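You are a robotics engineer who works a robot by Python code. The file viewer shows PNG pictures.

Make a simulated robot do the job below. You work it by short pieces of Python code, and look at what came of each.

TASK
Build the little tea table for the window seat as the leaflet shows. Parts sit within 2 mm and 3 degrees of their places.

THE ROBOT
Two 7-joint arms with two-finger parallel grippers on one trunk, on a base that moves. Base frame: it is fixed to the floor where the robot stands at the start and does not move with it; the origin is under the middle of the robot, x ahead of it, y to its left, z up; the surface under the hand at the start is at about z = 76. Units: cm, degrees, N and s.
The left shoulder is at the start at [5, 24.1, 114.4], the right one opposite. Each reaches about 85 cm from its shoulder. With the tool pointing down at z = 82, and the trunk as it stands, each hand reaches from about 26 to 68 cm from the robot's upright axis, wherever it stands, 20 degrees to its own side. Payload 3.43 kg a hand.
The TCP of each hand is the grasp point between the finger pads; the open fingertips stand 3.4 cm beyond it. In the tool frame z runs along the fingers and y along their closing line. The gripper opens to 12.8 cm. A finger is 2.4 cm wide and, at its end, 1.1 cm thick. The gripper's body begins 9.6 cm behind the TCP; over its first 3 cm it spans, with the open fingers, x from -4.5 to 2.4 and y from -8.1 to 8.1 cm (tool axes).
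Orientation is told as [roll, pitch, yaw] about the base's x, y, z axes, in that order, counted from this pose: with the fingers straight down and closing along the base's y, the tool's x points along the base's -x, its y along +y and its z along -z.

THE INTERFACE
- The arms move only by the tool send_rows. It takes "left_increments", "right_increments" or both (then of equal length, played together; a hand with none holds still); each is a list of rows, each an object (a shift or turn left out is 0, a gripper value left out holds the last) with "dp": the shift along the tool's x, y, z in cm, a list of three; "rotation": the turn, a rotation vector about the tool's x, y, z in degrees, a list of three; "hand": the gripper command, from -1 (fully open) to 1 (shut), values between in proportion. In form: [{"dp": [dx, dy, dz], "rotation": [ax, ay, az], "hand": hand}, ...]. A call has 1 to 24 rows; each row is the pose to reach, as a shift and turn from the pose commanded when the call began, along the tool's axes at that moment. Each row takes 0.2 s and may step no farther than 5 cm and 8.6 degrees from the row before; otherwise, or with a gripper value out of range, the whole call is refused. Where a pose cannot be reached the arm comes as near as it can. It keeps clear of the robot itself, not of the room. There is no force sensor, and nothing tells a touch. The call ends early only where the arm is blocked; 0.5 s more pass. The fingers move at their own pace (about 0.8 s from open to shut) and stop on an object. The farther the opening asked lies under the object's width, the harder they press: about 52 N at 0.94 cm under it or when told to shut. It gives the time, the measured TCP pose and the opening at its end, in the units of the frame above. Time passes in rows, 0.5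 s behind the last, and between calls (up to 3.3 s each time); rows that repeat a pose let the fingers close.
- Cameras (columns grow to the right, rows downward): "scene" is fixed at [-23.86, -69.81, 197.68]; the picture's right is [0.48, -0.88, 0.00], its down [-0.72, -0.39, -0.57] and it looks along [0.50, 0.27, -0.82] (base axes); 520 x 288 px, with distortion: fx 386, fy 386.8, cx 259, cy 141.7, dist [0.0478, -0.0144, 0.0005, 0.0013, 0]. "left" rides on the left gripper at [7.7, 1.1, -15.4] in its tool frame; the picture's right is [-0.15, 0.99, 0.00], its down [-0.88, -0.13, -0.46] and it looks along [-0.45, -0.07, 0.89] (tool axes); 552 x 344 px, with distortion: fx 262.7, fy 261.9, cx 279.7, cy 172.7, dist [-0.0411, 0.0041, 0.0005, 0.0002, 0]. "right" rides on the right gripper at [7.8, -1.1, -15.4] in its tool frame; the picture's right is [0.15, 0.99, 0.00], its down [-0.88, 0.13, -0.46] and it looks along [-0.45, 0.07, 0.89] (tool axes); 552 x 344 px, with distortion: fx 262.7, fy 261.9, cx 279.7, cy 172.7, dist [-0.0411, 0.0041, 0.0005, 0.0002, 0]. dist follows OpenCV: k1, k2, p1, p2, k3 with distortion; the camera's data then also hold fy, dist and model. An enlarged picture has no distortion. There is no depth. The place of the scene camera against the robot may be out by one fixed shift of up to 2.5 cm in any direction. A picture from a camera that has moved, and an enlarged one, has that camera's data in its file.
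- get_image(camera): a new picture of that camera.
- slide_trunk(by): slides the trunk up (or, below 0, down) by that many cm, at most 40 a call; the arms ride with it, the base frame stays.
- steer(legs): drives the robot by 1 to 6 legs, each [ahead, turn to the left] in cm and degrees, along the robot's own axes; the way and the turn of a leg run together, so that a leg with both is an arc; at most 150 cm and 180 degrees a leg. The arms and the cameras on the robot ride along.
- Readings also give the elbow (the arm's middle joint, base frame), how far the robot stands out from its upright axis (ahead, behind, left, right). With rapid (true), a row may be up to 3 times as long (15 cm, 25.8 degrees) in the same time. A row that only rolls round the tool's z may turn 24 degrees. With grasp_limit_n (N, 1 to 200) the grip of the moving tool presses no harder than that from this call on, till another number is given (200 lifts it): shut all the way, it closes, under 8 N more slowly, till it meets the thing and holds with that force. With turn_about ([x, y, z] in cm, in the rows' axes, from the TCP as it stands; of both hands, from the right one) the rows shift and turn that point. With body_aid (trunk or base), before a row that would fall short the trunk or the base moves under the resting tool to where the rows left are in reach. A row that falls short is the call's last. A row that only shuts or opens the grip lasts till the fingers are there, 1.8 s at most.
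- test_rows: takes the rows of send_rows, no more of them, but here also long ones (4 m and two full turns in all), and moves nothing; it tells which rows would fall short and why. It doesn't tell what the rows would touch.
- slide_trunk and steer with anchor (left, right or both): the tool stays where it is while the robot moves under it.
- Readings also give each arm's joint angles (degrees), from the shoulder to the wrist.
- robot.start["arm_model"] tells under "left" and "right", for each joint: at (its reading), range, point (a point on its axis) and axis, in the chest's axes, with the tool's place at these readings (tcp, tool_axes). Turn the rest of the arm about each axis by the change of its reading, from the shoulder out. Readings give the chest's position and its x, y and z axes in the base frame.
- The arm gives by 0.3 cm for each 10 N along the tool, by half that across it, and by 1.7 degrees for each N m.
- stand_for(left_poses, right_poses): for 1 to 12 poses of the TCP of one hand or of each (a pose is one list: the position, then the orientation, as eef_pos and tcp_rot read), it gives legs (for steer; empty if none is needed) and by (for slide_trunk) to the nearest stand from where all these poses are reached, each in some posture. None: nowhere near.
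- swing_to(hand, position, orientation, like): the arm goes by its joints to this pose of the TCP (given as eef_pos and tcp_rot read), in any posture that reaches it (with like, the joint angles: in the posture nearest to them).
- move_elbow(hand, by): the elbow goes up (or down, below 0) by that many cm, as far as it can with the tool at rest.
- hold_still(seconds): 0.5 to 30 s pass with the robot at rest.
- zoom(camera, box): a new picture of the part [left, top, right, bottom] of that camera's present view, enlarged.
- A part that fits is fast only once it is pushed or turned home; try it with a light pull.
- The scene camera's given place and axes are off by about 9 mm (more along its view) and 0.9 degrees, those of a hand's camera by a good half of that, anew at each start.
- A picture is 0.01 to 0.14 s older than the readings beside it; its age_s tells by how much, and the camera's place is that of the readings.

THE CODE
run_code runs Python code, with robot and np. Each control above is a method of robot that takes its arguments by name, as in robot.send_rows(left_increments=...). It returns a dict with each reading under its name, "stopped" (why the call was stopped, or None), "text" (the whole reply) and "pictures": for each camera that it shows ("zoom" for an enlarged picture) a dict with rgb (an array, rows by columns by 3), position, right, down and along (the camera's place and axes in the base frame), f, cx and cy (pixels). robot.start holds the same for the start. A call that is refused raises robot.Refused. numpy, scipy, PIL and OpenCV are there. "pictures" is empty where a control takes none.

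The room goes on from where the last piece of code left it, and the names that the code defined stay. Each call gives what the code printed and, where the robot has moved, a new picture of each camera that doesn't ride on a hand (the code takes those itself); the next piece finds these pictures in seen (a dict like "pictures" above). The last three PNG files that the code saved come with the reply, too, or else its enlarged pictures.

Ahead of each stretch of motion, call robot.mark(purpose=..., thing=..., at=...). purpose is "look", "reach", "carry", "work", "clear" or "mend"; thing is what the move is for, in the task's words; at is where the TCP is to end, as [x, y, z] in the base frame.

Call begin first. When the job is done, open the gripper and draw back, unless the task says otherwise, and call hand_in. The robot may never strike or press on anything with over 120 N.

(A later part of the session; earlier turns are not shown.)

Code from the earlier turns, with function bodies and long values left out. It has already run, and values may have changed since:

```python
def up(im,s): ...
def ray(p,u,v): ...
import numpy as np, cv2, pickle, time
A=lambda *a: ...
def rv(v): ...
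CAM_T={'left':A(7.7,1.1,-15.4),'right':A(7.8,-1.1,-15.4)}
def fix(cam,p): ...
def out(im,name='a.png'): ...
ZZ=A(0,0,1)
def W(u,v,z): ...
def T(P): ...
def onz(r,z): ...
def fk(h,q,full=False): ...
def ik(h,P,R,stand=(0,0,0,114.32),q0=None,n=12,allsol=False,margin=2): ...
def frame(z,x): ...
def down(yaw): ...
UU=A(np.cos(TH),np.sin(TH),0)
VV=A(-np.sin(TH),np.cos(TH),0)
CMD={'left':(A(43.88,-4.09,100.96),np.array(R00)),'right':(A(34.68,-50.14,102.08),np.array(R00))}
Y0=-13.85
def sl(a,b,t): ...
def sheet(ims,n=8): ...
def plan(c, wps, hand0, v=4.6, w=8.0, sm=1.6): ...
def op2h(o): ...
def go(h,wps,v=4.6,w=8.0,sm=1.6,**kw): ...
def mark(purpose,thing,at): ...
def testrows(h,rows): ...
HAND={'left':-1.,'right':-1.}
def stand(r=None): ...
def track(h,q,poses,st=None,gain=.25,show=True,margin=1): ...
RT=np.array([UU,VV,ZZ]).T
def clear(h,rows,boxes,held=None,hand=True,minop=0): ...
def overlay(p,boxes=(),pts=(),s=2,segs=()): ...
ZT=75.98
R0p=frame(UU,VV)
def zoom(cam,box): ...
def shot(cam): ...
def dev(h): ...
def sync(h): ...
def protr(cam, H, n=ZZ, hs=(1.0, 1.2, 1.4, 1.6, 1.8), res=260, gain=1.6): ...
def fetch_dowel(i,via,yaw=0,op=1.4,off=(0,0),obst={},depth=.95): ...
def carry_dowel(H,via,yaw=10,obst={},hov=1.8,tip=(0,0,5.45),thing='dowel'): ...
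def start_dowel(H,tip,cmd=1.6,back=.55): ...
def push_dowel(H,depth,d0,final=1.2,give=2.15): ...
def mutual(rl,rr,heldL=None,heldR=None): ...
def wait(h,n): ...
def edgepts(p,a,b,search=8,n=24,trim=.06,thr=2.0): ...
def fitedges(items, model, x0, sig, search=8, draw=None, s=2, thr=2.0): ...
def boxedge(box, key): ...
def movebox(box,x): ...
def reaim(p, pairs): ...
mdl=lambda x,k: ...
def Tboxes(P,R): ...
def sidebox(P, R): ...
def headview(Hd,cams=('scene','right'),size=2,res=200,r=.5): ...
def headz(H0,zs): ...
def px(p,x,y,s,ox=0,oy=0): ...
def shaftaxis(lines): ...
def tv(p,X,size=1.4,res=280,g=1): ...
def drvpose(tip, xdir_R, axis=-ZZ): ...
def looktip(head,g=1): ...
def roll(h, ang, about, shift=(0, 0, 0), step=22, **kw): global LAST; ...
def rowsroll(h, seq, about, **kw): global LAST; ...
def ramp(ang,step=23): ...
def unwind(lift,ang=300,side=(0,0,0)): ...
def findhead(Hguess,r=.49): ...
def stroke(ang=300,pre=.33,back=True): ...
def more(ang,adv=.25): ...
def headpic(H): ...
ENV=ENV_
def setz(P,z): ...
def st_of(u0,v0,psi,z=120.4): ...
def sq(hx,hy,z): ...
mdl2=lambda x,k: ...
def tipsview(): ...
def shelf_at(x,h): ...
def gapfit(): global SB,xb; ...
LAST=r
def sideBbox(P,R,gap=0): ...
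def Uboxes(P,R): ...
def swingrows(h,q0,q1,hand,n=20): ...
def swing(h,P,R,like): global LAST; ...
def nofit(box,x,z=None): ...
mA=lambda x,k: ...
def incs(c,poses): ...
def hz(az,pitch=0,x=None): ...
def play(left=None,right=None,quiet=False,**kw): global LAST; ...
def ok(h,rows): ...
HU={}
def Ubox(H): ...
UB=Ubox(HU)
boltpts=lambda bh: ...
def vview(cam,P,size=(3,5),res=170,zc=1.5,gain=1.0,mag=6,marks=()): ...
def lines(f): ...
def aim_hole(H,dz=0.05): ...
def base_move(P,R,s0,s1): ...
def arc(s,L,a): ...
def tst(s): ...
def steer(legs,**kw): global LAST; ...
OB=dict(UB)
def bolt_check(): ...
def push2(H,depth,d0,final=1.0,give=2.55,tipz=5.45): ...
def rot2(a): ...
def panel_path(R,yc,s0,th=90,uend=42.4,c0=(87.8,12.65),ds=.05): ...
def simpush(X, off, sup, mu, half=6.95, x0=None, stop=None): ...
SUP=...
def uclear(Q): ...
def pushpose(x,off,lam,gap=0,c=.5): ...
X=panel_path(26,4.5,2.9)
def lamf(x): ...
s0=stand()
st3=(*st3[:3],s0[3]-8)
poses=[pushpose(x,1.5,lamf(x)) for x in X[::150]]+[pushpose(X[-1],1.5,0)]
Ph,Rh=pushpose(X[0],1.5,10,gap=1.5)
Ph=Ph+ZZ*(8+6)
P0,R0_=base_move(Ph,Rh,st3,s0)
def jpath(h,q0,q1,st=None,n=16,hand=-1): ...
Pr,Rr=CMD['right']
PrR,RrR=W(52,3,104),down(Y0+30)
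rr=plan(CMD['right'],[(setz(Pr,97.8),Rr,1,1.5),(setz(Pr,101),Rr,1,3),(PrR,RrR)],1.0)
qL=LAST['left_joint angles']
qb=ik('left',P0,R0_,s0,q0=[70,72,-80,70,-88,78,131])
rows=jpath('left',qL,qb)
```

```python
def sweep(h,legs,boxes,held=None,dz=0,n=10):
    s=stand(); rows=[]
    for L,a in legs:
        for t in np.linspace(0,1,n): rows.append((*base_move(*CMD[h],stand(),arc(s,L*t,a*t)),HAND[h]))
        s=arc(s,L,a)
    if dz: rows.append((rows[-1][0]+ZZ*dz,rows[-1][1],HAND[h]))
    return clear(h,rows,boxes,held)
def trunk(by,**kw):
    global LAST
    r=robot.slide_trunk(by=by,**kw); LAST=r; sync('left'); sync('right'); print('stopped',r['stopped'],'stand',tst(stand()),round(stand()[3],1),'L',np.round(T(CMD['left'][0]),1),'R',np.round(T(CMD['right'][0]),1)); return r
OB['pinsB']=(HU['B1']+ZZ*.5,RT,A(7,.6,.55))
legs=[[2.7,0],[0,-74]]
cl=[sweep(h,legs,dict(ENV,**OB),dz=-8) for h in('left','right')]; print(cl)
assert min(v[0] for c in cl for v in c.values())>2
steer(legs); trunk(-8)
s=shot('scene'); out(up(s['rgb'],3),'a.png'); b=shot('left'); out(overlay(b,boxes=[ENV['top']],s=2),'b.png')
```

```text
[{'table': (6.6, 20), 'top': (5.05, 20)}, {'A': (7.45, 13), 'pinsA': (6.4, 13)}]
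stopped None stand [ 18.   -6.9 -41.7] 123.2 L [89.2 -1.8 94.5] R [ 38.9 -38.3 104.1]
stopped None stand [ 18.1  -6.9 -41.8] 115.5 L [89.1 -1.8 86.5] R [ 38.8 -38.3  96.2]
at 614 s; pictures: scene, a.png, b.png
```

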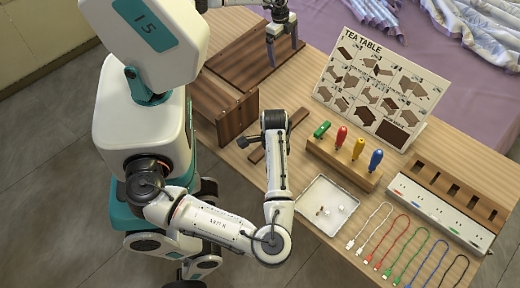

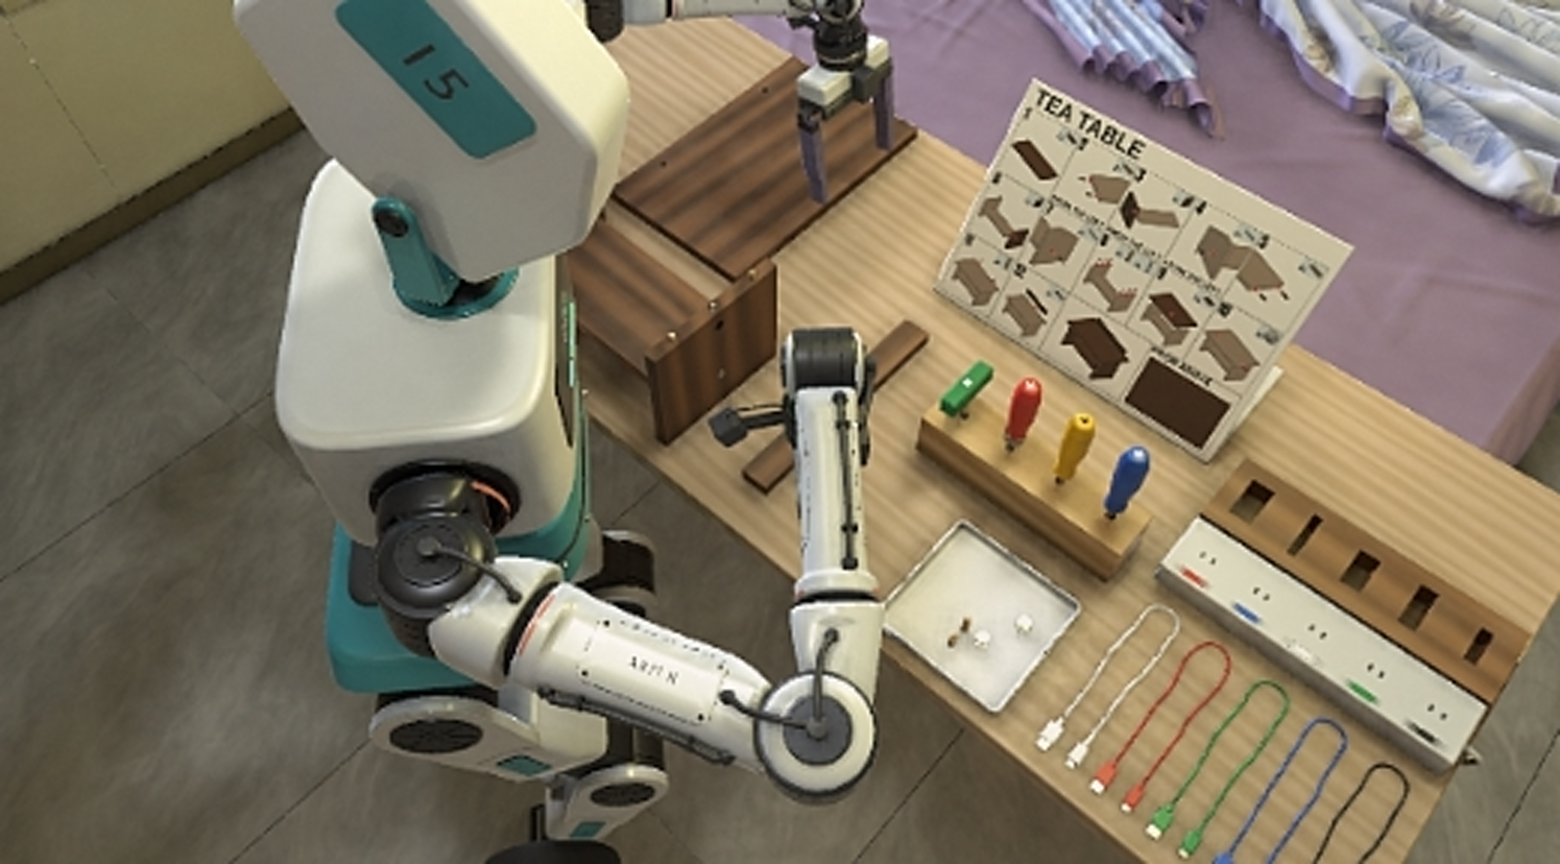

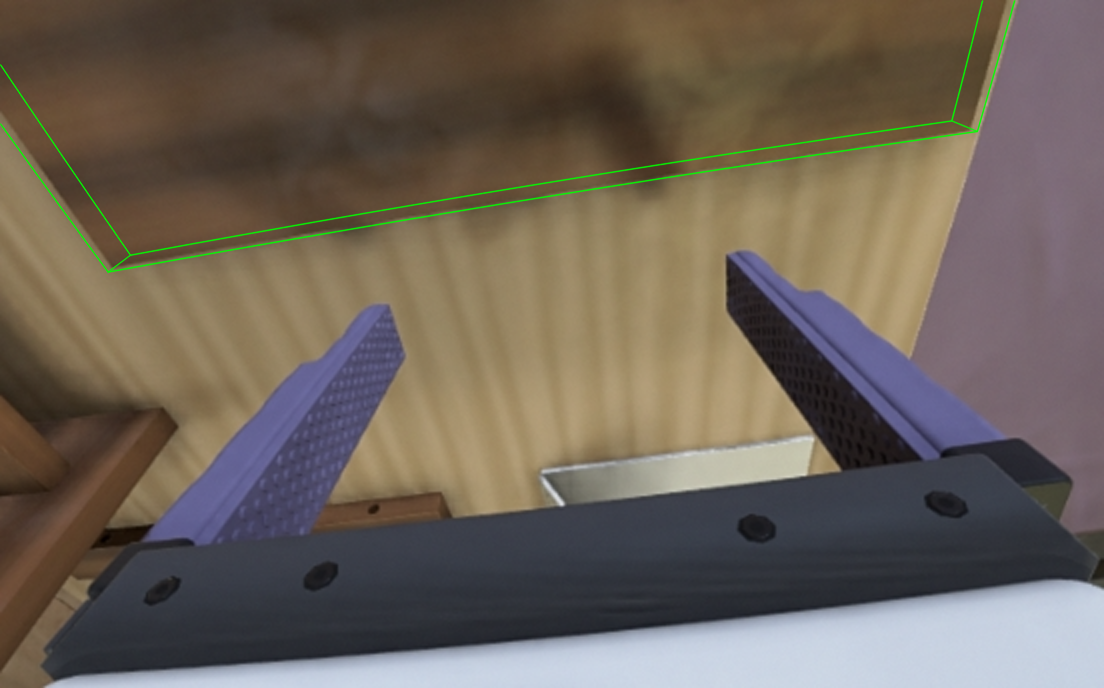

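```python
def topbox(x,z=None): return (W(x[0],x[1],ZT+.9 if z is None else z),rv([0,0,np.degrees(x[2])])@RT,A(20,12.52,.9))
def fit_top(x0,items=None,search=10,draw='a.png'):
    items=items or [(shot('left'),['x-+',('y-+',0,.35),('y++',0,.35)])]
    x=fitedges(items,lambda x,k:boxedge(topbox((x[0],x[1],np.radians(x[2]))),k),[x0[0],x0[1],np.degrees(x0[2])],[3,3,10],search=search,draw=draw)
    return A(x[0],x[1],np.radians(x[2]))
xt=fit_top(X[0]); 
X=panel_path(26,4.5,2.9,c0=xt[:2]); print(X[-1],uclear(X))
def pushrows(X,off=1.5,step=2.2):
    P=np.array([pushpose(x,off,lamf(x))[0] for x in X]); s=np.r_[0,np.cumsum(np.linalg.norm(np.diff(P,axis=0),axis=1))]
    idx=[int(np.searchsorted(s,t)) for t in np.linspace(0,s[-1]-1e-6,int(np.ceil(s[-1]/step))+1)]
    return [(*pushpose(X[i],off,lamf(X[i])),-1.) for i in idx],idx
rows,idx=pushrows(X); print(len(rows))
pre=plan(CMD['left'],[(*pushpose(X[0],1.5,10,gap=1.0),-1,2.5)],-1.,sm=1)
print(testrows('left',pre+rows)); print(clear('left',pre+rows,{k:v for k,v in dict(ENV,**OB).items() if k!='top'}))
dev('left')
```

```text
fit [88.223 12.722 -0.185] +- [0.036 0.02  0.113] med 0.05 n []
[42.394 46.137  1.57 ] 2.686482183263145
37
every row is in reach
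{'table': (0.59, 15)}
left dev [0. 0. 0.] [0. 0. 0.]
at 614 s; pictures: scene, a.png
```

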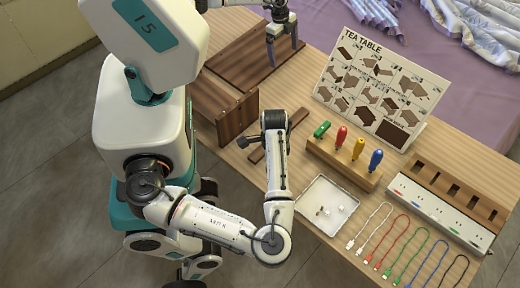

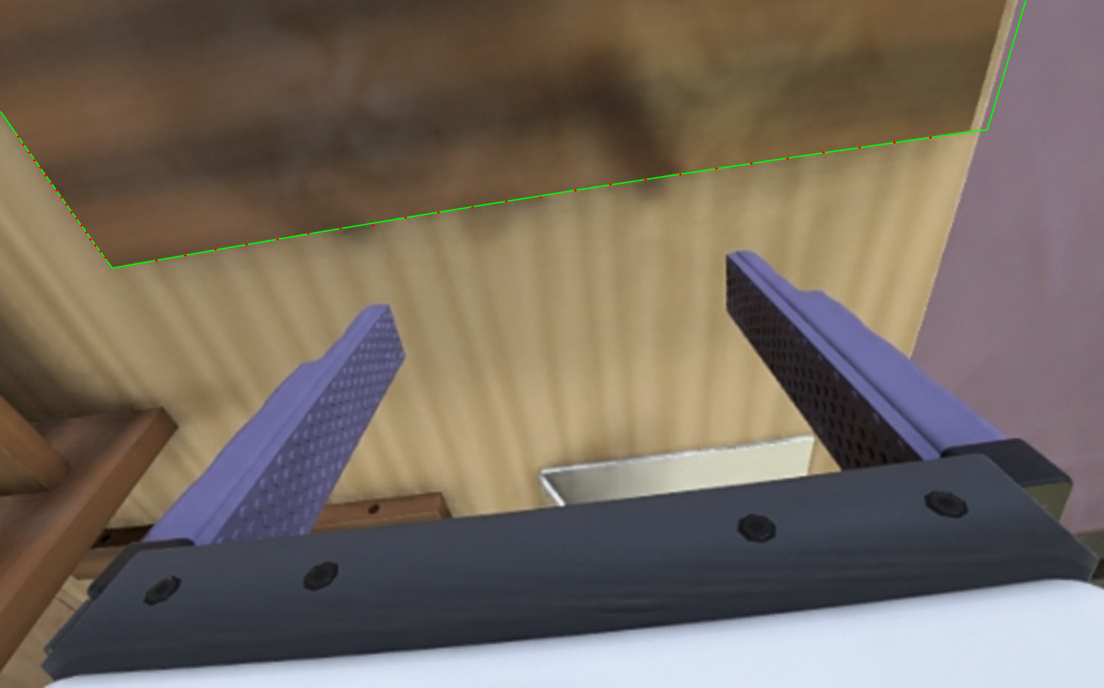

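```python
X=panel_path(26,4.5,2.9,c0=(87.9,12.72)); pushpose.__defaults__=(0,.4)
rows,idx=pushrows(X)
pre=plan(CMD['left'],[(*pushpose(X[0],1.5,10,gap=1.0),-1,2.5)],-1.,sm=1)
mark('work','top panel pushed round to the table edge',rows[-1][0])
n1=12
play(left=pre+rows[:n1]); dev('left')
print('planned',X[idx[n1-1]][:2],np.degrees(X[idx[n1-1]][2]))
xt=fit_top(X[idx[n1-1]],search=14)
```

```text
left T [94.16 21.96 80.38] err(uvz) [-0.15 -0.21  0.32] rot [-0.1 -0.6 -0.6] open 12.74 q [41, 87, -70, 50, -47, 53, 113]
left dev [-0.11 -0.1   0.27] [-0.06 -0.63 -0.62]
planned [85.626 31.666] 35.76893663888139
fit [85.464 31.913 33.512] +- [2.517 1.667 0.128] med 0.11 n []
at 617 s; pictures: scene, a.png
```

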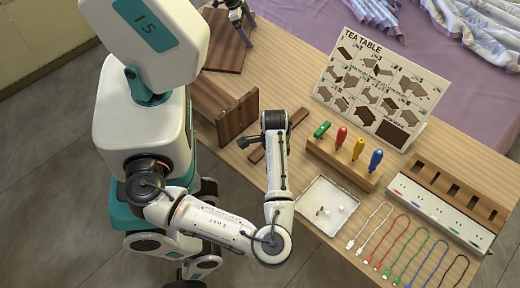

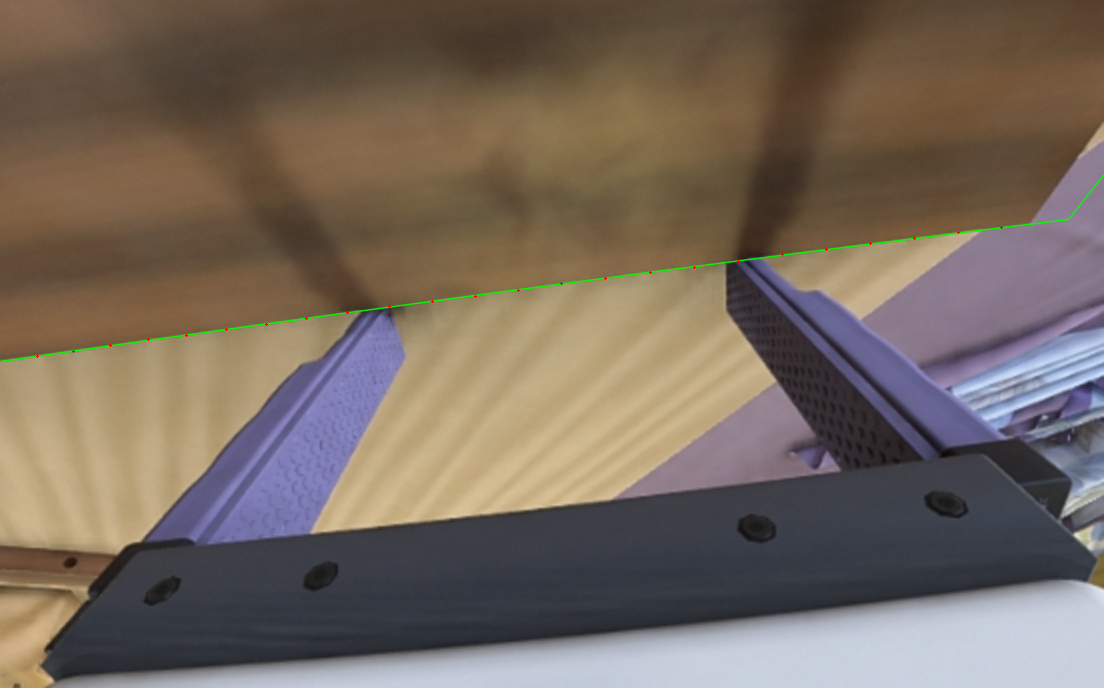

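```python
def topxy(b,pxs,sg):
    return [T(onz(ray(b,x/2,y/2),ZT+1.8)) for x,y in pxs]
b=shot('left'); c=T(onz(ray(b,1030/2,222/2),ZT+1.8)); e=A(np.cos(xt[2]),np.sin(xt[2])); n=A(-e[1],e[0]); cc=c[:2]-20*e+12.52*n; print(cc)
s=shot('scene'); z=zoom('scene',[180,0,280,80])
xt=fit_top([*cc,xt[2]],items=[(b,['x-+',('y++',0,.2)]),(z,[('x-+',0,.3),('y-+',0,.6)])],search=6)
print('slip',(xt[:2]-X[idx[n1-1]][:2])@e)
for sn in SUP:
    for mu in (.25,.4,.7):
        Q=simpush(X[idx[n1-1]:],1.5,SUP[sn],mu,x0=xt); i=np.argmax(X[idx[n1-1]:,2]>=X[-1,2]); Q0=simpush(X,1.5,SUP[sn],mu,stop=idx[n1-1])[-1]
        print(sn,mu,'model so far',np.round(Q0[:2],1),round(np.degrees(Q0[2]),1),'| after arc',np.round(Q[i,:2],1),round(np.degrees(Q[i,2])),'end',np.round(Q[-1,:2],1),round(np.degrees(Q[-1,2])),'U',round(uclear(Q),1))
```

```text
[84.278 31.193]
fit [84.414 31.218 33.431] +- [0.046 0.032 0.084] med 0.25 n [(1, ('x-+', 0, 0.3), 9)]
slip -1.2577200149280334
corner 0.25 model so far [85.9 32.4] 30.9 | after arc [65.2 46.4] 81 end [42.5 45.3] 90 U 1.8
corner 0.4 model so far [86.1 32.5] 31.1 | after arc [65.2 46.5] 81 end [42.5 44.5] 91 U 1.0
corner 0.7 model so far [86.2 32.5] 31.2 | after arc [65.2 46.4] 81 end [42.5 44.3] 91 U 0.7
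unif 0.25 model so far [85.4 31.3] 36.0 | after arc [66.6 44.3] 91 end [42.5 44.3] 91 U 0.7
unif 0.4 model so far [85.6 31.4] 36.0 | after arc [66.6 44.3] 90 end [42.5 44.3] 91 U 0.7
unif 0.7 model so far [85.6 31.5] 36.0 | after arc [66.6 44.3] 91 end [42.5 44.3] 91 U 0.7
at 617 s; pictures: a.png
```

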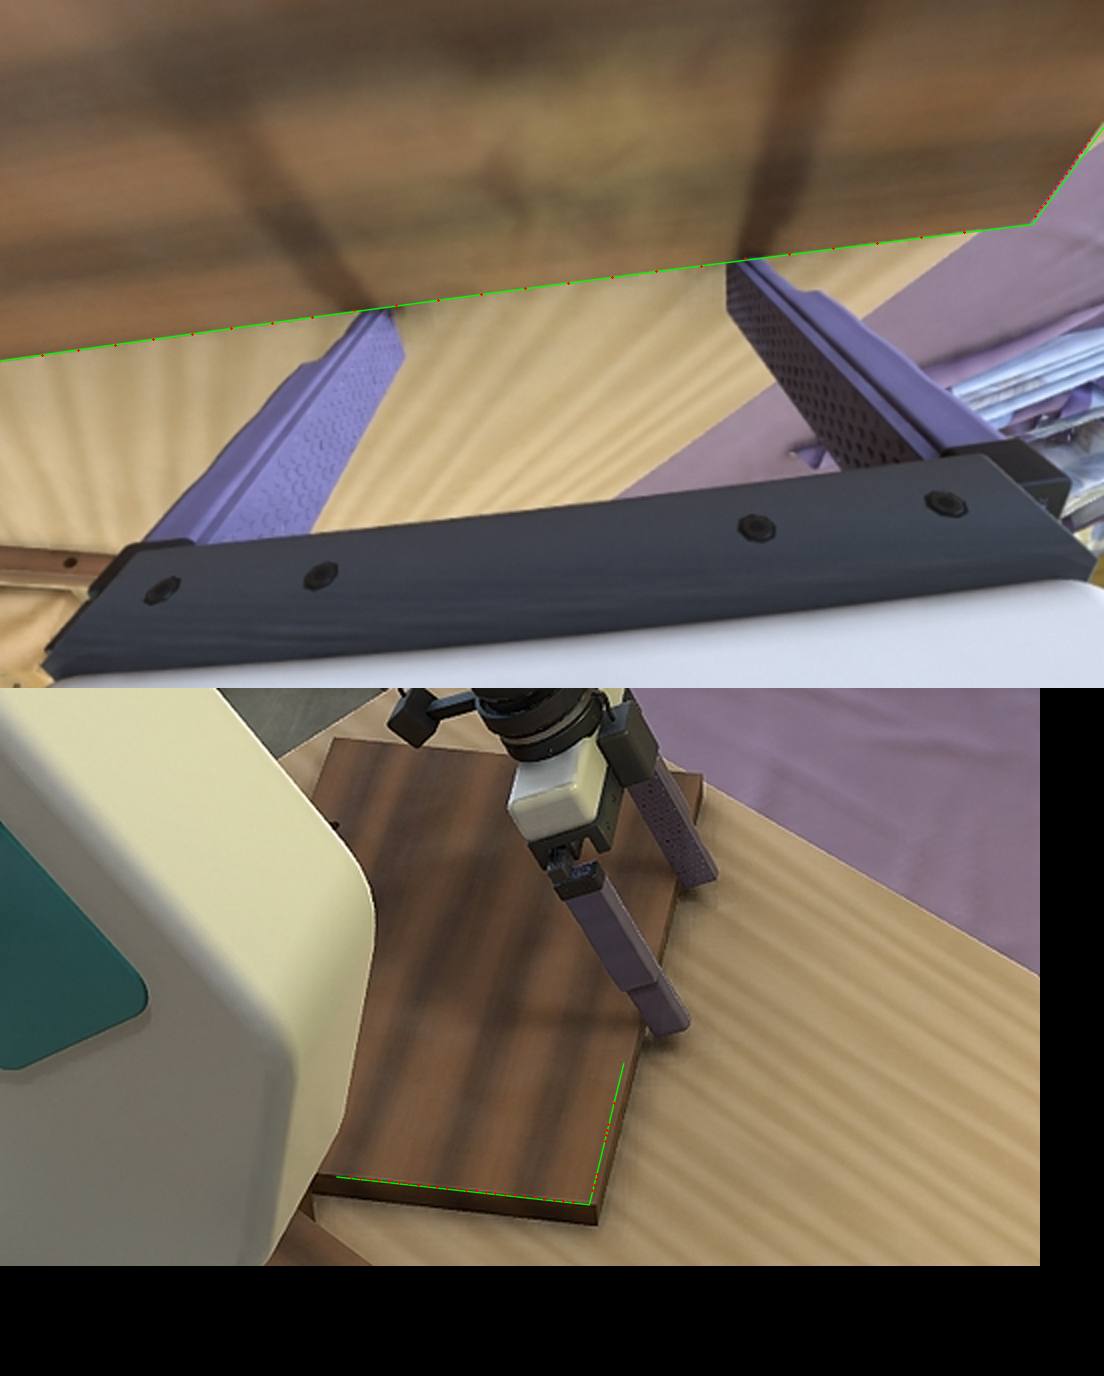

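```python
def panel_path2(x0,R,yc,s0,th=90,uend=42.4,ds=.05):
    X=[]; a0=x0[2]; n=rot2(a0)@A(0,1); c=A(x0[:2])
    for s in np.arange(0,s0,ds): X.append((*(c+n*s),a0))
    c=c+n*s0; cor=c+rot2(a0)@A(-R,yc); p=c; a=a0
    for a in np.arange(a0,np.radians(th),ds/35): p=cor+rot2(a-a0)@(c-cor); X.append((p[0],p[1],a))
    n=rot2(a)@A(0,1)
    while p[0]>uend: p=p+n*ds; X.append((p[0],p[1],a))
    return np.array(X)
x0=X[idx[n1-1]].copy(); x0[:2]+=-1.4*A(np.cos(x0[2]),np.sin(x0[2]))
X=panel_path2(x0,26,1.5,4.6); print(X[-1],uclear(X))
for sn in SUP:
    Q=simpush(X,2.9,SUP[sn],.3,x0=xt); i=np.argmax(X[:,2]>=X[-1,2]); print(sn,'after arc',np.round(Q[i,:2],1),round(np.degrees(Q[i,2])),'end',np.round(Q[-1,:2],1),round(np.degrees(Q[-1,2])),'U',round(uclear(Q),1))
rows,idx=pushrows(X,2.9); print(np.round(T(rows[0][0]-CMD['left'][0]),2))
n2=int(np.argmax(X[idx,2]>np.radians(74)))
if ok('left',rows):
    play(left=rows[1:n2+1]); dev('left'); print('planned',X[idx[n2]][:2],np.degrees(X[idx[n2]][2]))
    b=shot('left'); out(overlay(b,boxes=[topbox(X[idx[n2]]),UB['B']],s=2),'a.png')
```

```text
[42.4   46.614  1.57 ] 1.64760510111984
corner after arc [60.4 48.1] 83 end [42.6 46.8] 90 U 1.3
unif after arc [61.5 46.5] 90 end [42.6 46.4] 91 U 1.4
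[ 0. -0.  0.]
left T [80.34 45.42 80.37] err(uvz) [ 0.11 -0.13  0.31] rot [ 0.3 -0.7 -0.7] open 12.75 q [42, 111, -112, 66, 5, 32, 104]
left dev [ 0.11 -0.03  0.24] [ 0.3  -0.67 -0.59]
planned [67.13  45.599] 77.02189788830117
at 620 s; pictures: scene, a.png
```

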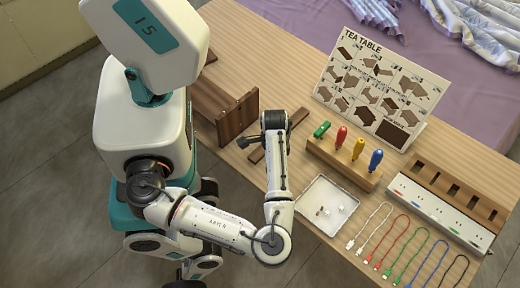

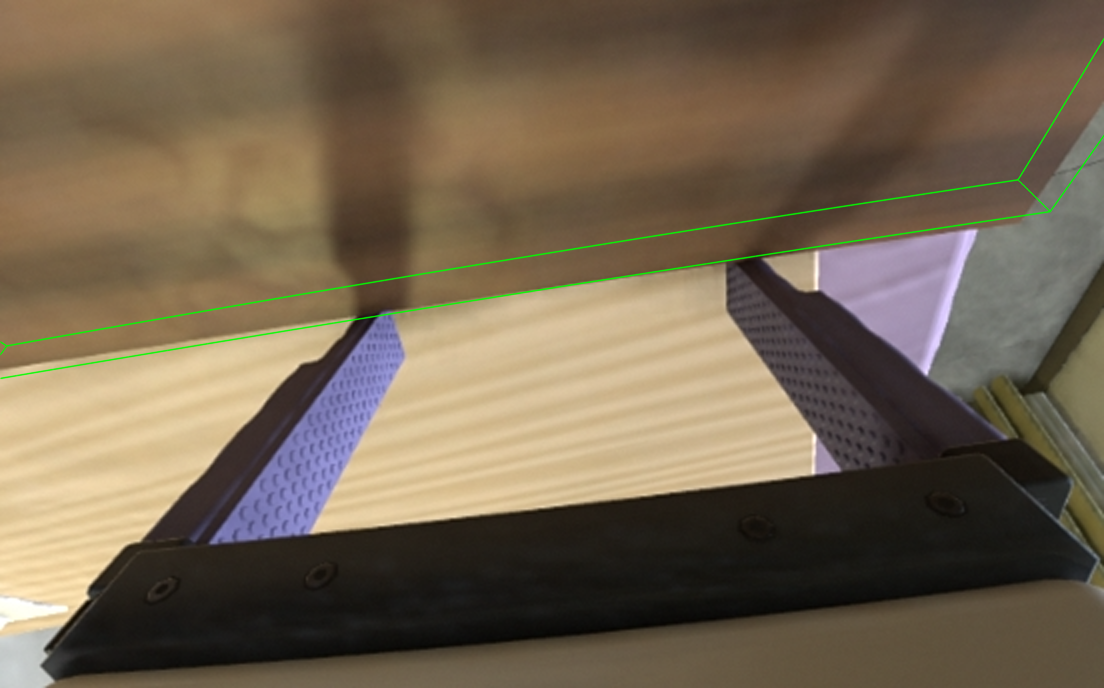

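```python
xp=X[idx[n2]]; c=T(onz(ray(b,1022/2,222/2),ZT+1.8)); e=A(np.cos(xp[2]-.025),np.sin(xp[2]-.025)); n=A(-e[1],e[0]); cc=c[:2]-20*e+12.52*n; print(cc)
z=zoom('scene',[185,30,272,78])
xt=fit_top([*cc,xp[2]-.025],items=[(b,['x-+',('y++',0,.2)]),(z,[('x-+',0,.2),('y-+',0,.4)])],search=8)
print('slip',(xt[:2]-xp[:2])@e,uclear(np.array([xt])))
```

```text
[66.895 45.218]
fit [67.038 45.204 76.334] +- [0.025 0.023 0.082] med 0.16 n []
slip -0.40503094016778457 2.4600833251948764
at 620 s; pictures: a.png
```

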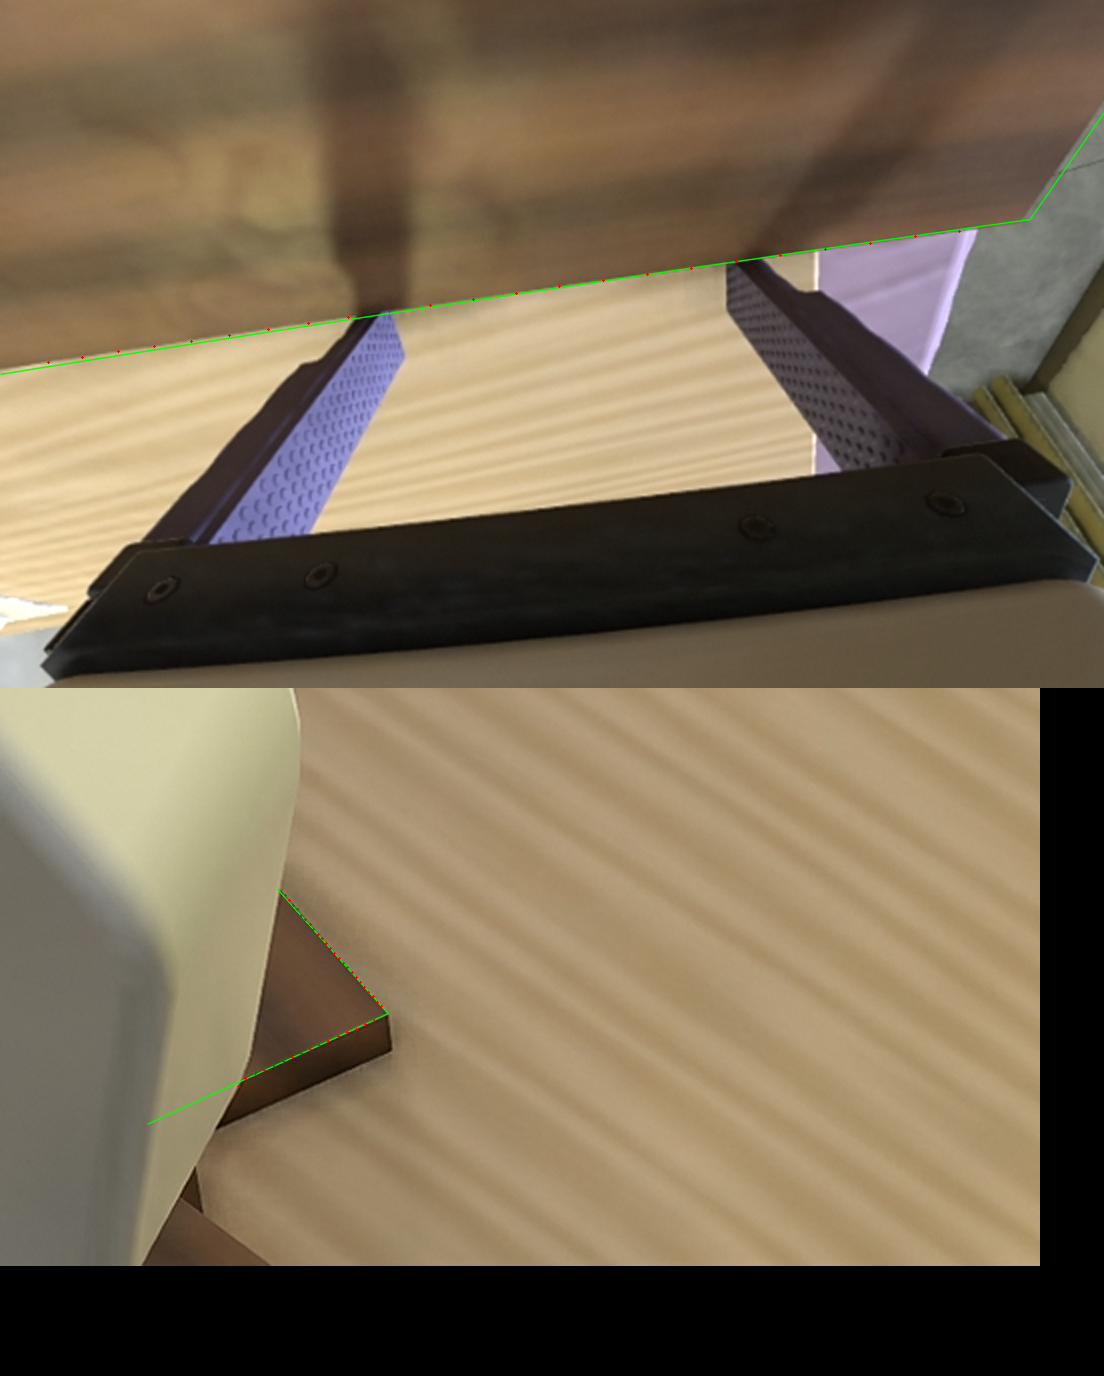

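```python
p0=fix('scene',robot.start['pictures']['scene']); print('table corner',T(onz(ray(p0,325/3-.33,200/3-.33),ZT)),T(onz(ray(p0,560/3,392/3),ZT)))
x0=xp.copy(); x0[:2]+=-.4*A(np.cos(x0[2]),np.sin(x0[2]))
X=panel_path2(x0,26,2.0,0.01,th=90); print(X[-1],uclear(X))
def lamf(x):
    th=np.degrees(x[2]); return 25 if th<89.8 else np.interp(x[0],[44,63],[10,25])
rows,idx=pushrows(X,3.3); print(np.round(T(rows[0][0]-CMD['left'][0]),2))
n3=int(np.argmax(X[idx,0]<50.5))
if ok('left',rows):
    play(left=rows[1:n3+1]); dev('left'); xp=X[idx[n3]]; print('planned',xp[:2],np.degrees(xp[2]))
    b=shot('left'); out(overlay(b,boxes=[topbox(xp),UB['B']],segs=[(W(39.85,54.6,ZT),W(109,54.6,ZT))],s=2),'a.png')
```

```text
table corner [40.042 54.982 75.98 ] [39.535  4.507 75.98 ]
[42.363 46.338  1.57 ] 2.4854512366134607
[ 0. -0.  0.]
left T [62.31 49.52 80.4 ] err(uvz) [ 0.2  -0.1   0.33] rot [-0.1 -0.6  0.8] open 12.77 q [40, 126, -125, 86, 9, 26, 104]
left dev [ 0.13 -0.07  0.22] [-0.06 -0.63  0.75]
planned [48.913 46.333] 89.95437383553889
at 622 s; pictures: scene, a.png
```

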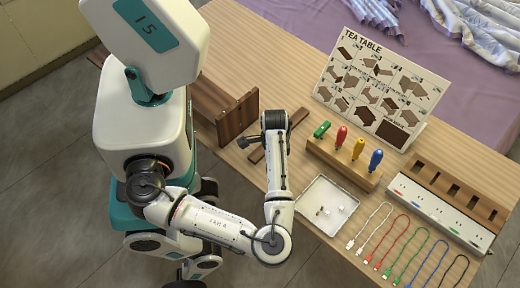

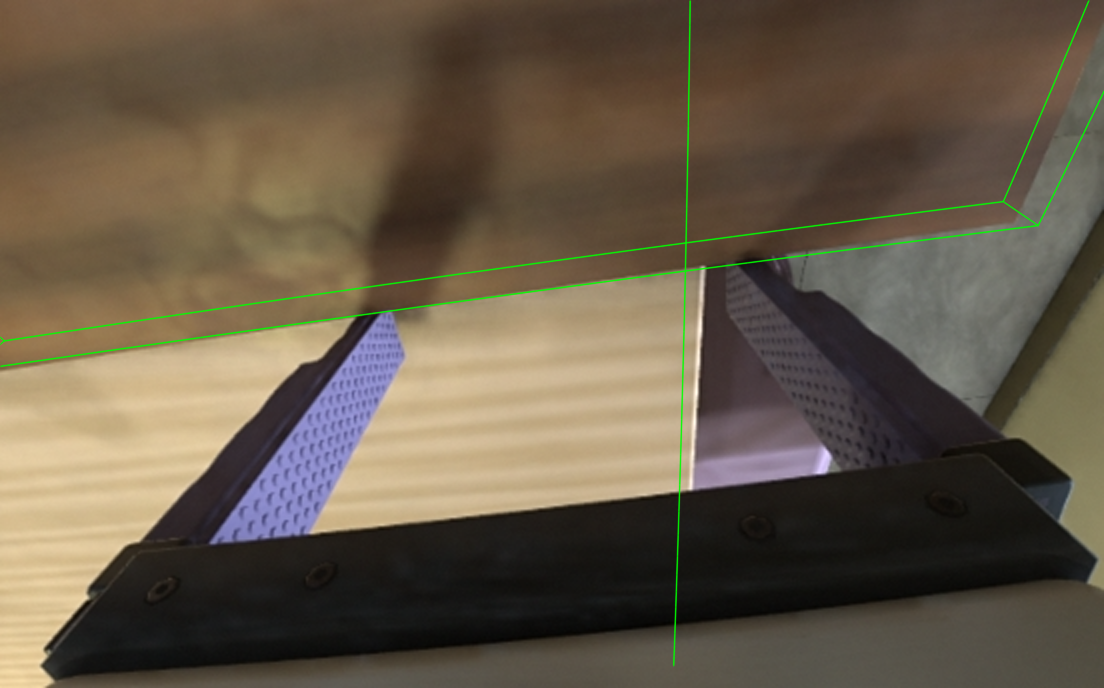

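```python
xe=xp.copy(); xe[0]=42.55
Pe,Re=pushpose(xe,3.3,10)
go('left',[(Pe,rv([0,0,-.6])@Re,-1,1.2)],sm=1.5); dev('left')
b=shot('left'); c=T(onz(ray(b,1012/2,222/2),ZT+1.8)); cc=c[:2]-A(12.52,20); print(cc)
xt=fit_top([*cc,np.pi/2],items=[(b,['x-+',('y++',0,.2)])],search=10)
```

```text
left T [55.92 49.59 80.21] err(uvz) [ 0.02 -0.04  0.17] rot [-0.  -0.3  0.7] open 12.74 q [41, 130, -131, 91, 8, 25, 100]
left dev [ 0.02 -0.03  0.06] [ 0.14 -0.36  0.65]
[42.431 45.352]
fit [42.413 45.538 89.874] +- [0.018 0.029 0.107] med 0.07 n []
at 624 s; pictures: scene, a.png
```

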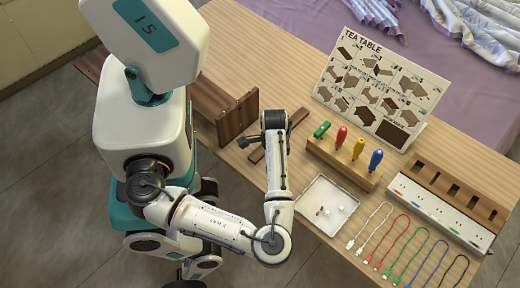

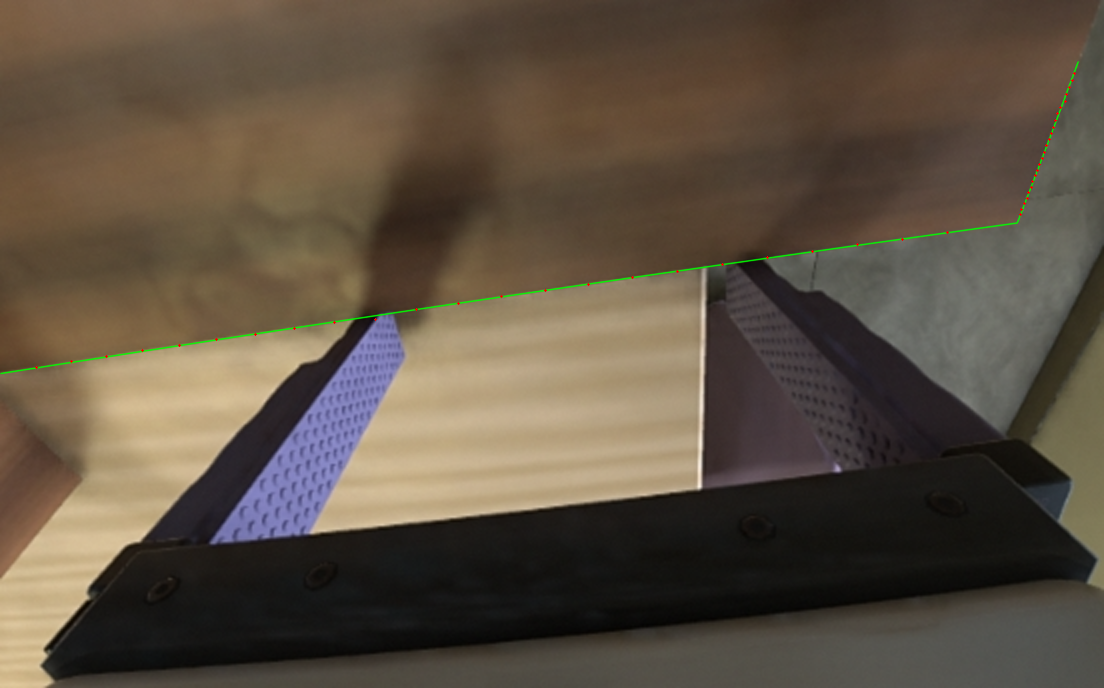

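```python
s0=stand(); legs=[[-17,46]]; st4=arc(s0,*legs[0]); print(tst(st4))
UC=(HU['A1']+HU['B1'])/2; print(T(UC))
for nm,Rg in (('camL',R0p),('camR',frame(UU,-VV))):
    sols=ik('left',W(24,45.5,77),Rg,st4,n=40,allsol=True); seen_=[]
    for q in sols:
        if any(abs(q-p).max()<25 for p in seen_): continue
        seen_.append(q); print(nm,np.round(q).astype(int),np.round(fk('left',q,True)[2][3]))
```

```text
[ 2.4 -1.7  4.2]
[53.138  5.805 93.15 ]
camL [  37   70 -143   93  -83 -107   73] [ 11.  53. -10.]
camL [  12  -12  110   93 -102  112  -13] [ 11.  20. -30.]
camL [-30  -8  59  93 -60  70 -19] [-10.  22. -27.]
camL [ 168  103   98   93   83   92 -107] [ 3. 54. -9.]
camL [-39  -1  48  93 134 -61 153] [-14.  25. -25.]
camL [ -52   68  -29   93 -111  -77   77] [-4. 52. -9.]
camL [ 137  108  138   93   74   83 -105] [-1. 53. -9.]
camL [ 132  110  145   93 -109  -80   76] [-3. 53. -9.]
camL [ -59   32   14   93 -161  -51  107] [-16.  41. -15.]
camL [-12  77 -82  93 -97 -92  73] [ 3. 54. -9.]
camL [  11  -12  110   93   79 -112  167] [ 10.  20. -30.]
camR [-38  -2  49  93 -48  62 154] [-13.  24. -25.]
camR [  -4   77  -91   93  -95  -94 -107] [ 4. 54. -9.]
camR [  38   70 -145   93  -82 -108 -107] [ 11.  53. -10.]
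camR [-51  13  31  93 161 -51 -45] [-17.  32. -20.]
camR [132 110 145  93  71  80  76] [-3. 53. -9.]
camR [-20 -12  72  93 109 -80 -15] [ -5.  19. -29.]
camR [ -46   71  -39   93 -107  -81 -104] [-2. 53. -9.]
camR [-45  71 -40  93  73  82  76] [-2. 53. -9.]
camR [ 132  110  145   93 -109  -80 -104] [-3. 53. -9.]
camR [ -59   31   14   93 -162  -51  -73] [-17.  41. -15.]
camR [   9  -13  106   93   81 -109  -12] [  9.  19. -30.]
camR [  38   70 -145   93   98  108   73] [ 11.  53. -10.]
at 624 s; pictures: none, as the robot has not moved
```

```python
ENV['top']=topbox(xt)
Pl,Rl=CMD['left']
rl=plan(CMD['left'],[(Pl+UU*.8+ZZ*1.5,Rl,-1,1.5),(Pl+UU*1+ZZ*7,Rl,op2h(9),3)],-1.,sm=1)
print(ok('left',rl),clear('left',rl[1:],dict(ENV,**OB)))
sv=CMD['left']; CMD['left']=rl[-1][:2]
print([sweep(h,legs,dict(ENV,**OB)) for h in('left','right')]); CMD['left']=sv
print(T(base_move(*CMD['right'],s0,st4)[0]))
q1=track('left',LAST['left_joint angles'],[rl[-1][:2]],show=False)[-1][0]
for like in ([-4,77,-91,93,-95,-94,73],[-15,55,-60,93,-100,-80,60]):
    q2=ik('left',W(23,45.5,77.3),R0p,st4,q0=like); rows=jpath('left',q1,q2,st4,hand=op2h(9)); print(np.round(q2),np.round(fk('left',q2,True)[2][3]))
    print([tuple(np.round(T(p)).astype(int)) for p,R,_ in rows[::2]],clear('left',rows,dict(ENV,**OB)))
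    track('left',q2,[(W(36.2,45.5,76.9),R0p),(W(36.2,45.5,98),R0p),(W(44,25,99),R0p),(W(46.9,5.8,98),R0p),(W(46.9,5.8,94),R0p),(W(36,5.8,94),R0p)],st4)
print('right view pose')
Rv=hz(52); Pv=W(24,-35,84)-Rv@CAM_T['right']; Pr,Rr=base_move(*CMD['right'],s0,st4)
track('right',LAST['right_joint angles'],[(Pr,Rr),(Pv,Rv)],st4);
```

```text
True {'table': (3.08, 0), 'top': (1.71, 0)}
[{'table': (7.5, 3), 'top': (5.7, 4)}, {'A': (1.1, 8), 'pinsA': (3.73, 8)}]
[39.309 -8.543 96.203]
[ -5.  77. -92.  94. -96. -96.  73.] [ 4. 54. -9.]
[(np.int64(-11), np.int64(66), np.int64(87)), (np.int64(-12), np.int64(70), np.int64(84)), (np.int64(-10), np.int64(74), np.int64(81)), (np.int64(-3), np.int64(76), np.int64(78)), (np.int64(5), np.int64(74), np.int64(74)), (np.int64(13), np.int64(68), np.int64(72)), (np.int64(20), np.int64(59), np.int64(72)), (np.int64(23), np.int64(50), np.int64(75))] {'top': (2.82, 14)}
[36 45 77] [  7  75 -83  92 -92 -75  73] elb [  6  53 -10] 
[36 45 98] [ 10 113 -78 130 -83 -70  73] elb [ 4 53 10] 
[44 25 99] [ 19  72 -65 143 -50 -68   9] elb [ 10  53 -11] ERR 1.9
[47  6 98] [ 25  23 -73 129 -54 -81 -21] elb [ 18  34 -26] 
[47  6 94] [ 22  24 -75 123 -59 -78 -14] elb [ 16  35 -27] 
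[36  6 94] [  9  26 -85 133 -77 -85 -17] elb [ 10  36 -28] 
[ -30.   76.  -62.   93. -101.  -90.   74.] [ 1. 54. -9.]
[(np.int64(-11), np.int64(66), np.int64(87)), (np.int64(-11), np.int64(70), np.int64(84)), (np.int64(-6), np.int64(75), np.int64(81)), (np.int64(1), np.int64(76), np.int64(77)), (np.int64(10), np.int64(73), np.int64(73)), (np.int64(17), np.int64(66), np.int64(71)), (np.int64(22), np.int64(57), np.int64(71)), (np.int64(24), np.int64(49), np.int64(75))] {'top': (1.45, 13)}
[36 45 77] [-14  72 -56  92 -98 -68  74] elb [  3  53 -11] 
[36 45 98] [-14 117 -61 130 -79 -81  75] elb [ 9 53 12] 
[44 25 99] [ -2  66 -42 143 -50 -61   2] elb [  6  52 -14] ERR 2.0
[47  6 98] [ 12  18 -62 129 -58 -71 -29] elb [ 12  32 -29] 
[47  6 94] [ 10  20 -63 123 -63 -67 -21] elb [ 11  33 -29] 
[36  6 94] [ -4  24 -74 133 -81 -73 -20] elb [  4  35 -29] 
right view pose
[39 -9 96] [  87   32  -78  118   93 -100   88] elb [ 32 -39  -1] 
[ 33 -22  92] [ 118  143 -146  131  -31   41   64] elb [-16 -44 -13] ERR 8.2
at 624 s; pictures: scene
```

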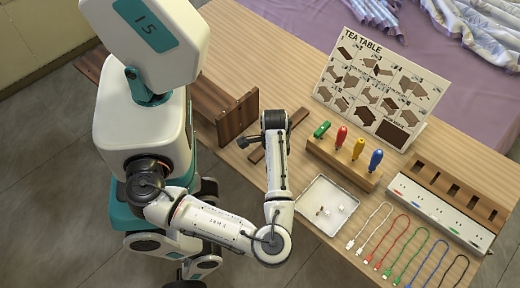

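```python
legs=[[-21,46]]; st4=arc(s0,*legs[0]); print(tst(st4)); st4h=(*st4[:3],123.0)
qR=LAST['right_joint angles']; print(qR)
for az,cam in [(52,(24,-35,84)),(48,(24,-35,84))]:
    Rv=hz(az); Pv=W(*cam)-Rv@CAM_T['right']; print(az,T(Pv))
    sols=ik('right',Pv,Rv,st4h,n=30,allsol=True); seen_=[]
    for q in sols:
        if any(abs(q-p).max()<25 for p in seen_): continue
        seen_.append(q); print('  ',np.round(q).astype(int),np.round(fk('right',q,True)[2][3]))
Rv=hz(50); Pv=W(24,-35,84)-Rv@CAM_T['right']
Pv0,Rv0=base_move(Pv-ZZ*7.5,Rv,st4,s0); print(T(Pv0))
Pr,Rr=CMD['right']
for via in ([],[((Pr+Pv0)/2+W(6,-6,-4),sl(Rr,Rv0,.5))]):
    rr=plan(CMD['right'],via+[(Pv0,Rv0)],1.); print(len(rr),testrows('right',rr),clear('right',rr,dict(ENV,**OB)))
```

```text
[-1.3 -0.5  4.2]
[85.9, 31.8, -77.0, 117.7, 92.0, -101.4, 88.0]
52 [ 32.614 -22.187  91.8  ]
   [-32   5  31 112 -69  74  85] [-10. -28. -27.]
   [ -7 -20  61 112 -93 110  91] [  2. -15. -30.]
   [ -44   68  -13  112 -157  -44 -166] [ -2. -53. -10.]
   [ -40   21   20  112  127  -58 -104] [-12. -36. -23.]
   [168  99 125 112  44  52  -3] [  5. -54.  -7.]
   [  69   78 -145  112   59   63  -14] [ 12. -54.  -4.]
   [ -7  81 -61 112  45  53  -4] [  5. -55.  -6.]
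   [-18 -12  48 112  96 -96 -89] [ -3. -19. -29.]
   [  43   82 -115  112 -127  -58  170] [  9. -55.  -5.]
48 [ 33.487 -22.82   91.8  ]
   [-32   3  31 112 -70  71  85] [-10. -27. -27.]
   [ -8 -21  60 112 -93 106  90] [  2. -15. -29.]
   [ -45   67  -12  112 -153  -42 -170] [ -3. -52. -10.]
   [ -40   20   20  112  127  -55 -105] [-12. -35. -23.]
   [168  99 124 113  50  52  -8] [  5. -54.  -7.]
   [  68   78 -145  113   64   65  -17] [ 12. -54.  -4.]
   [ -8  81 -60 113  51  53  -8] [  5. -54.  -7.]
   [-19 -13  47 112  96 -92 -90] [ -4. -19. -29.]
   [  29   82 -101  112 -124  -57  168] [  8. -55.  -6.]
[ 26.058 -47.066  84.3  ]
14 right hand would fall short: row 5, 6, 7, 8, 9, 10, 11, 12, 13, 14 (row 5: joint 4 at its end (1 is at the shoulder); short by 1.4 cm and 7.0 degrees; another posture of the arm reaches the last pose; with body_aid the robot looks for a place from which the rows are in reach) {}
14 every row is in reach {'table': (6.99, 7), 'tray': (6.25, 6)}
at 624 s; pictures: scene
```

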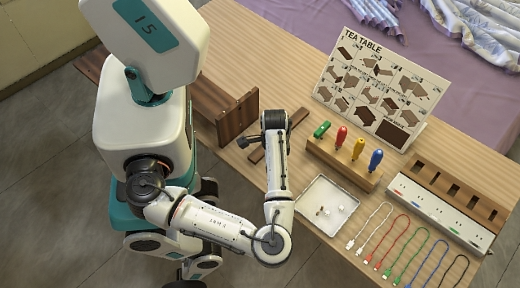

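```python
mark('reach','top panel',W(36.2,45.5,76.9))
svl,svr=CMD['left'],CMD['right']; CMD['left']=rl[-1][:2]; CMD['right']=rr[-1][:2]
cl=[sweep(h,legs,dict(ENV,**OB)) for h in('left','right')]; print(cl); CMD['left'],CMD['right']=svl,svr
assert min(v[0] for c in cl for v in c.values())>2
play(left=rl,right=rr); steer(legs)
s=shot('scene'); out(overlay(s,boxes=[ENV['top']],s=3),'a.png'); out(up(shot('right')['rgb'],2),'b.png')
Ppre=W(21,45.8,78); qL=LAST['left_joint angles']
q2=ik('left',Ppre,R0p,stand(),q0=[-4,70,-85,93,-95,-94,73]); rows=jpath('left',qL,q2,hand=op2h(9)); print(np.round(q2))
print([np.round(T(p)).astype(int).tolist() for p,R,_ in rows[::2]],clear('left',rows,dict(ENV,**OB)))
```

```text
[{'table': (7.5, 2), 'top': (5.7, 4)}, {'table': (7.82, 7)}]
left T [56.77 49.48 86.94] err(uvz) [-0.13 -0.14 -0.1 ] rot [-0.1  0.2 -0. ] open 8.97 q [30, 137, -122, 94, 6, 33, 104]
right T [ 26.12 -47.07  84.5 ] err(uvz) [ 0.06 -0.    0.2 ] rot [-0.2  0.2  0. ] open 0.01 q [15, 83, -84, 113, -128, -55, 171]
stopped None stand [-1.6 -0.3  4.8] 115.1 L [-15.6  66.6  87. ] R [ 33.2 -22.   84.5]
[ -6.  78. -87.  98. -96. -91.  71.]
[[-16, 67, 87], [-16, 71, 84], [-13, 74, 80], [-6, 76, 77], [2, 74, 74], [11, 68, 72], [17, 59, 72], [21, 50, 75]] {'top': (5.08, 14)}
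at 631 s; pictures: scene, a.png, b.png
```

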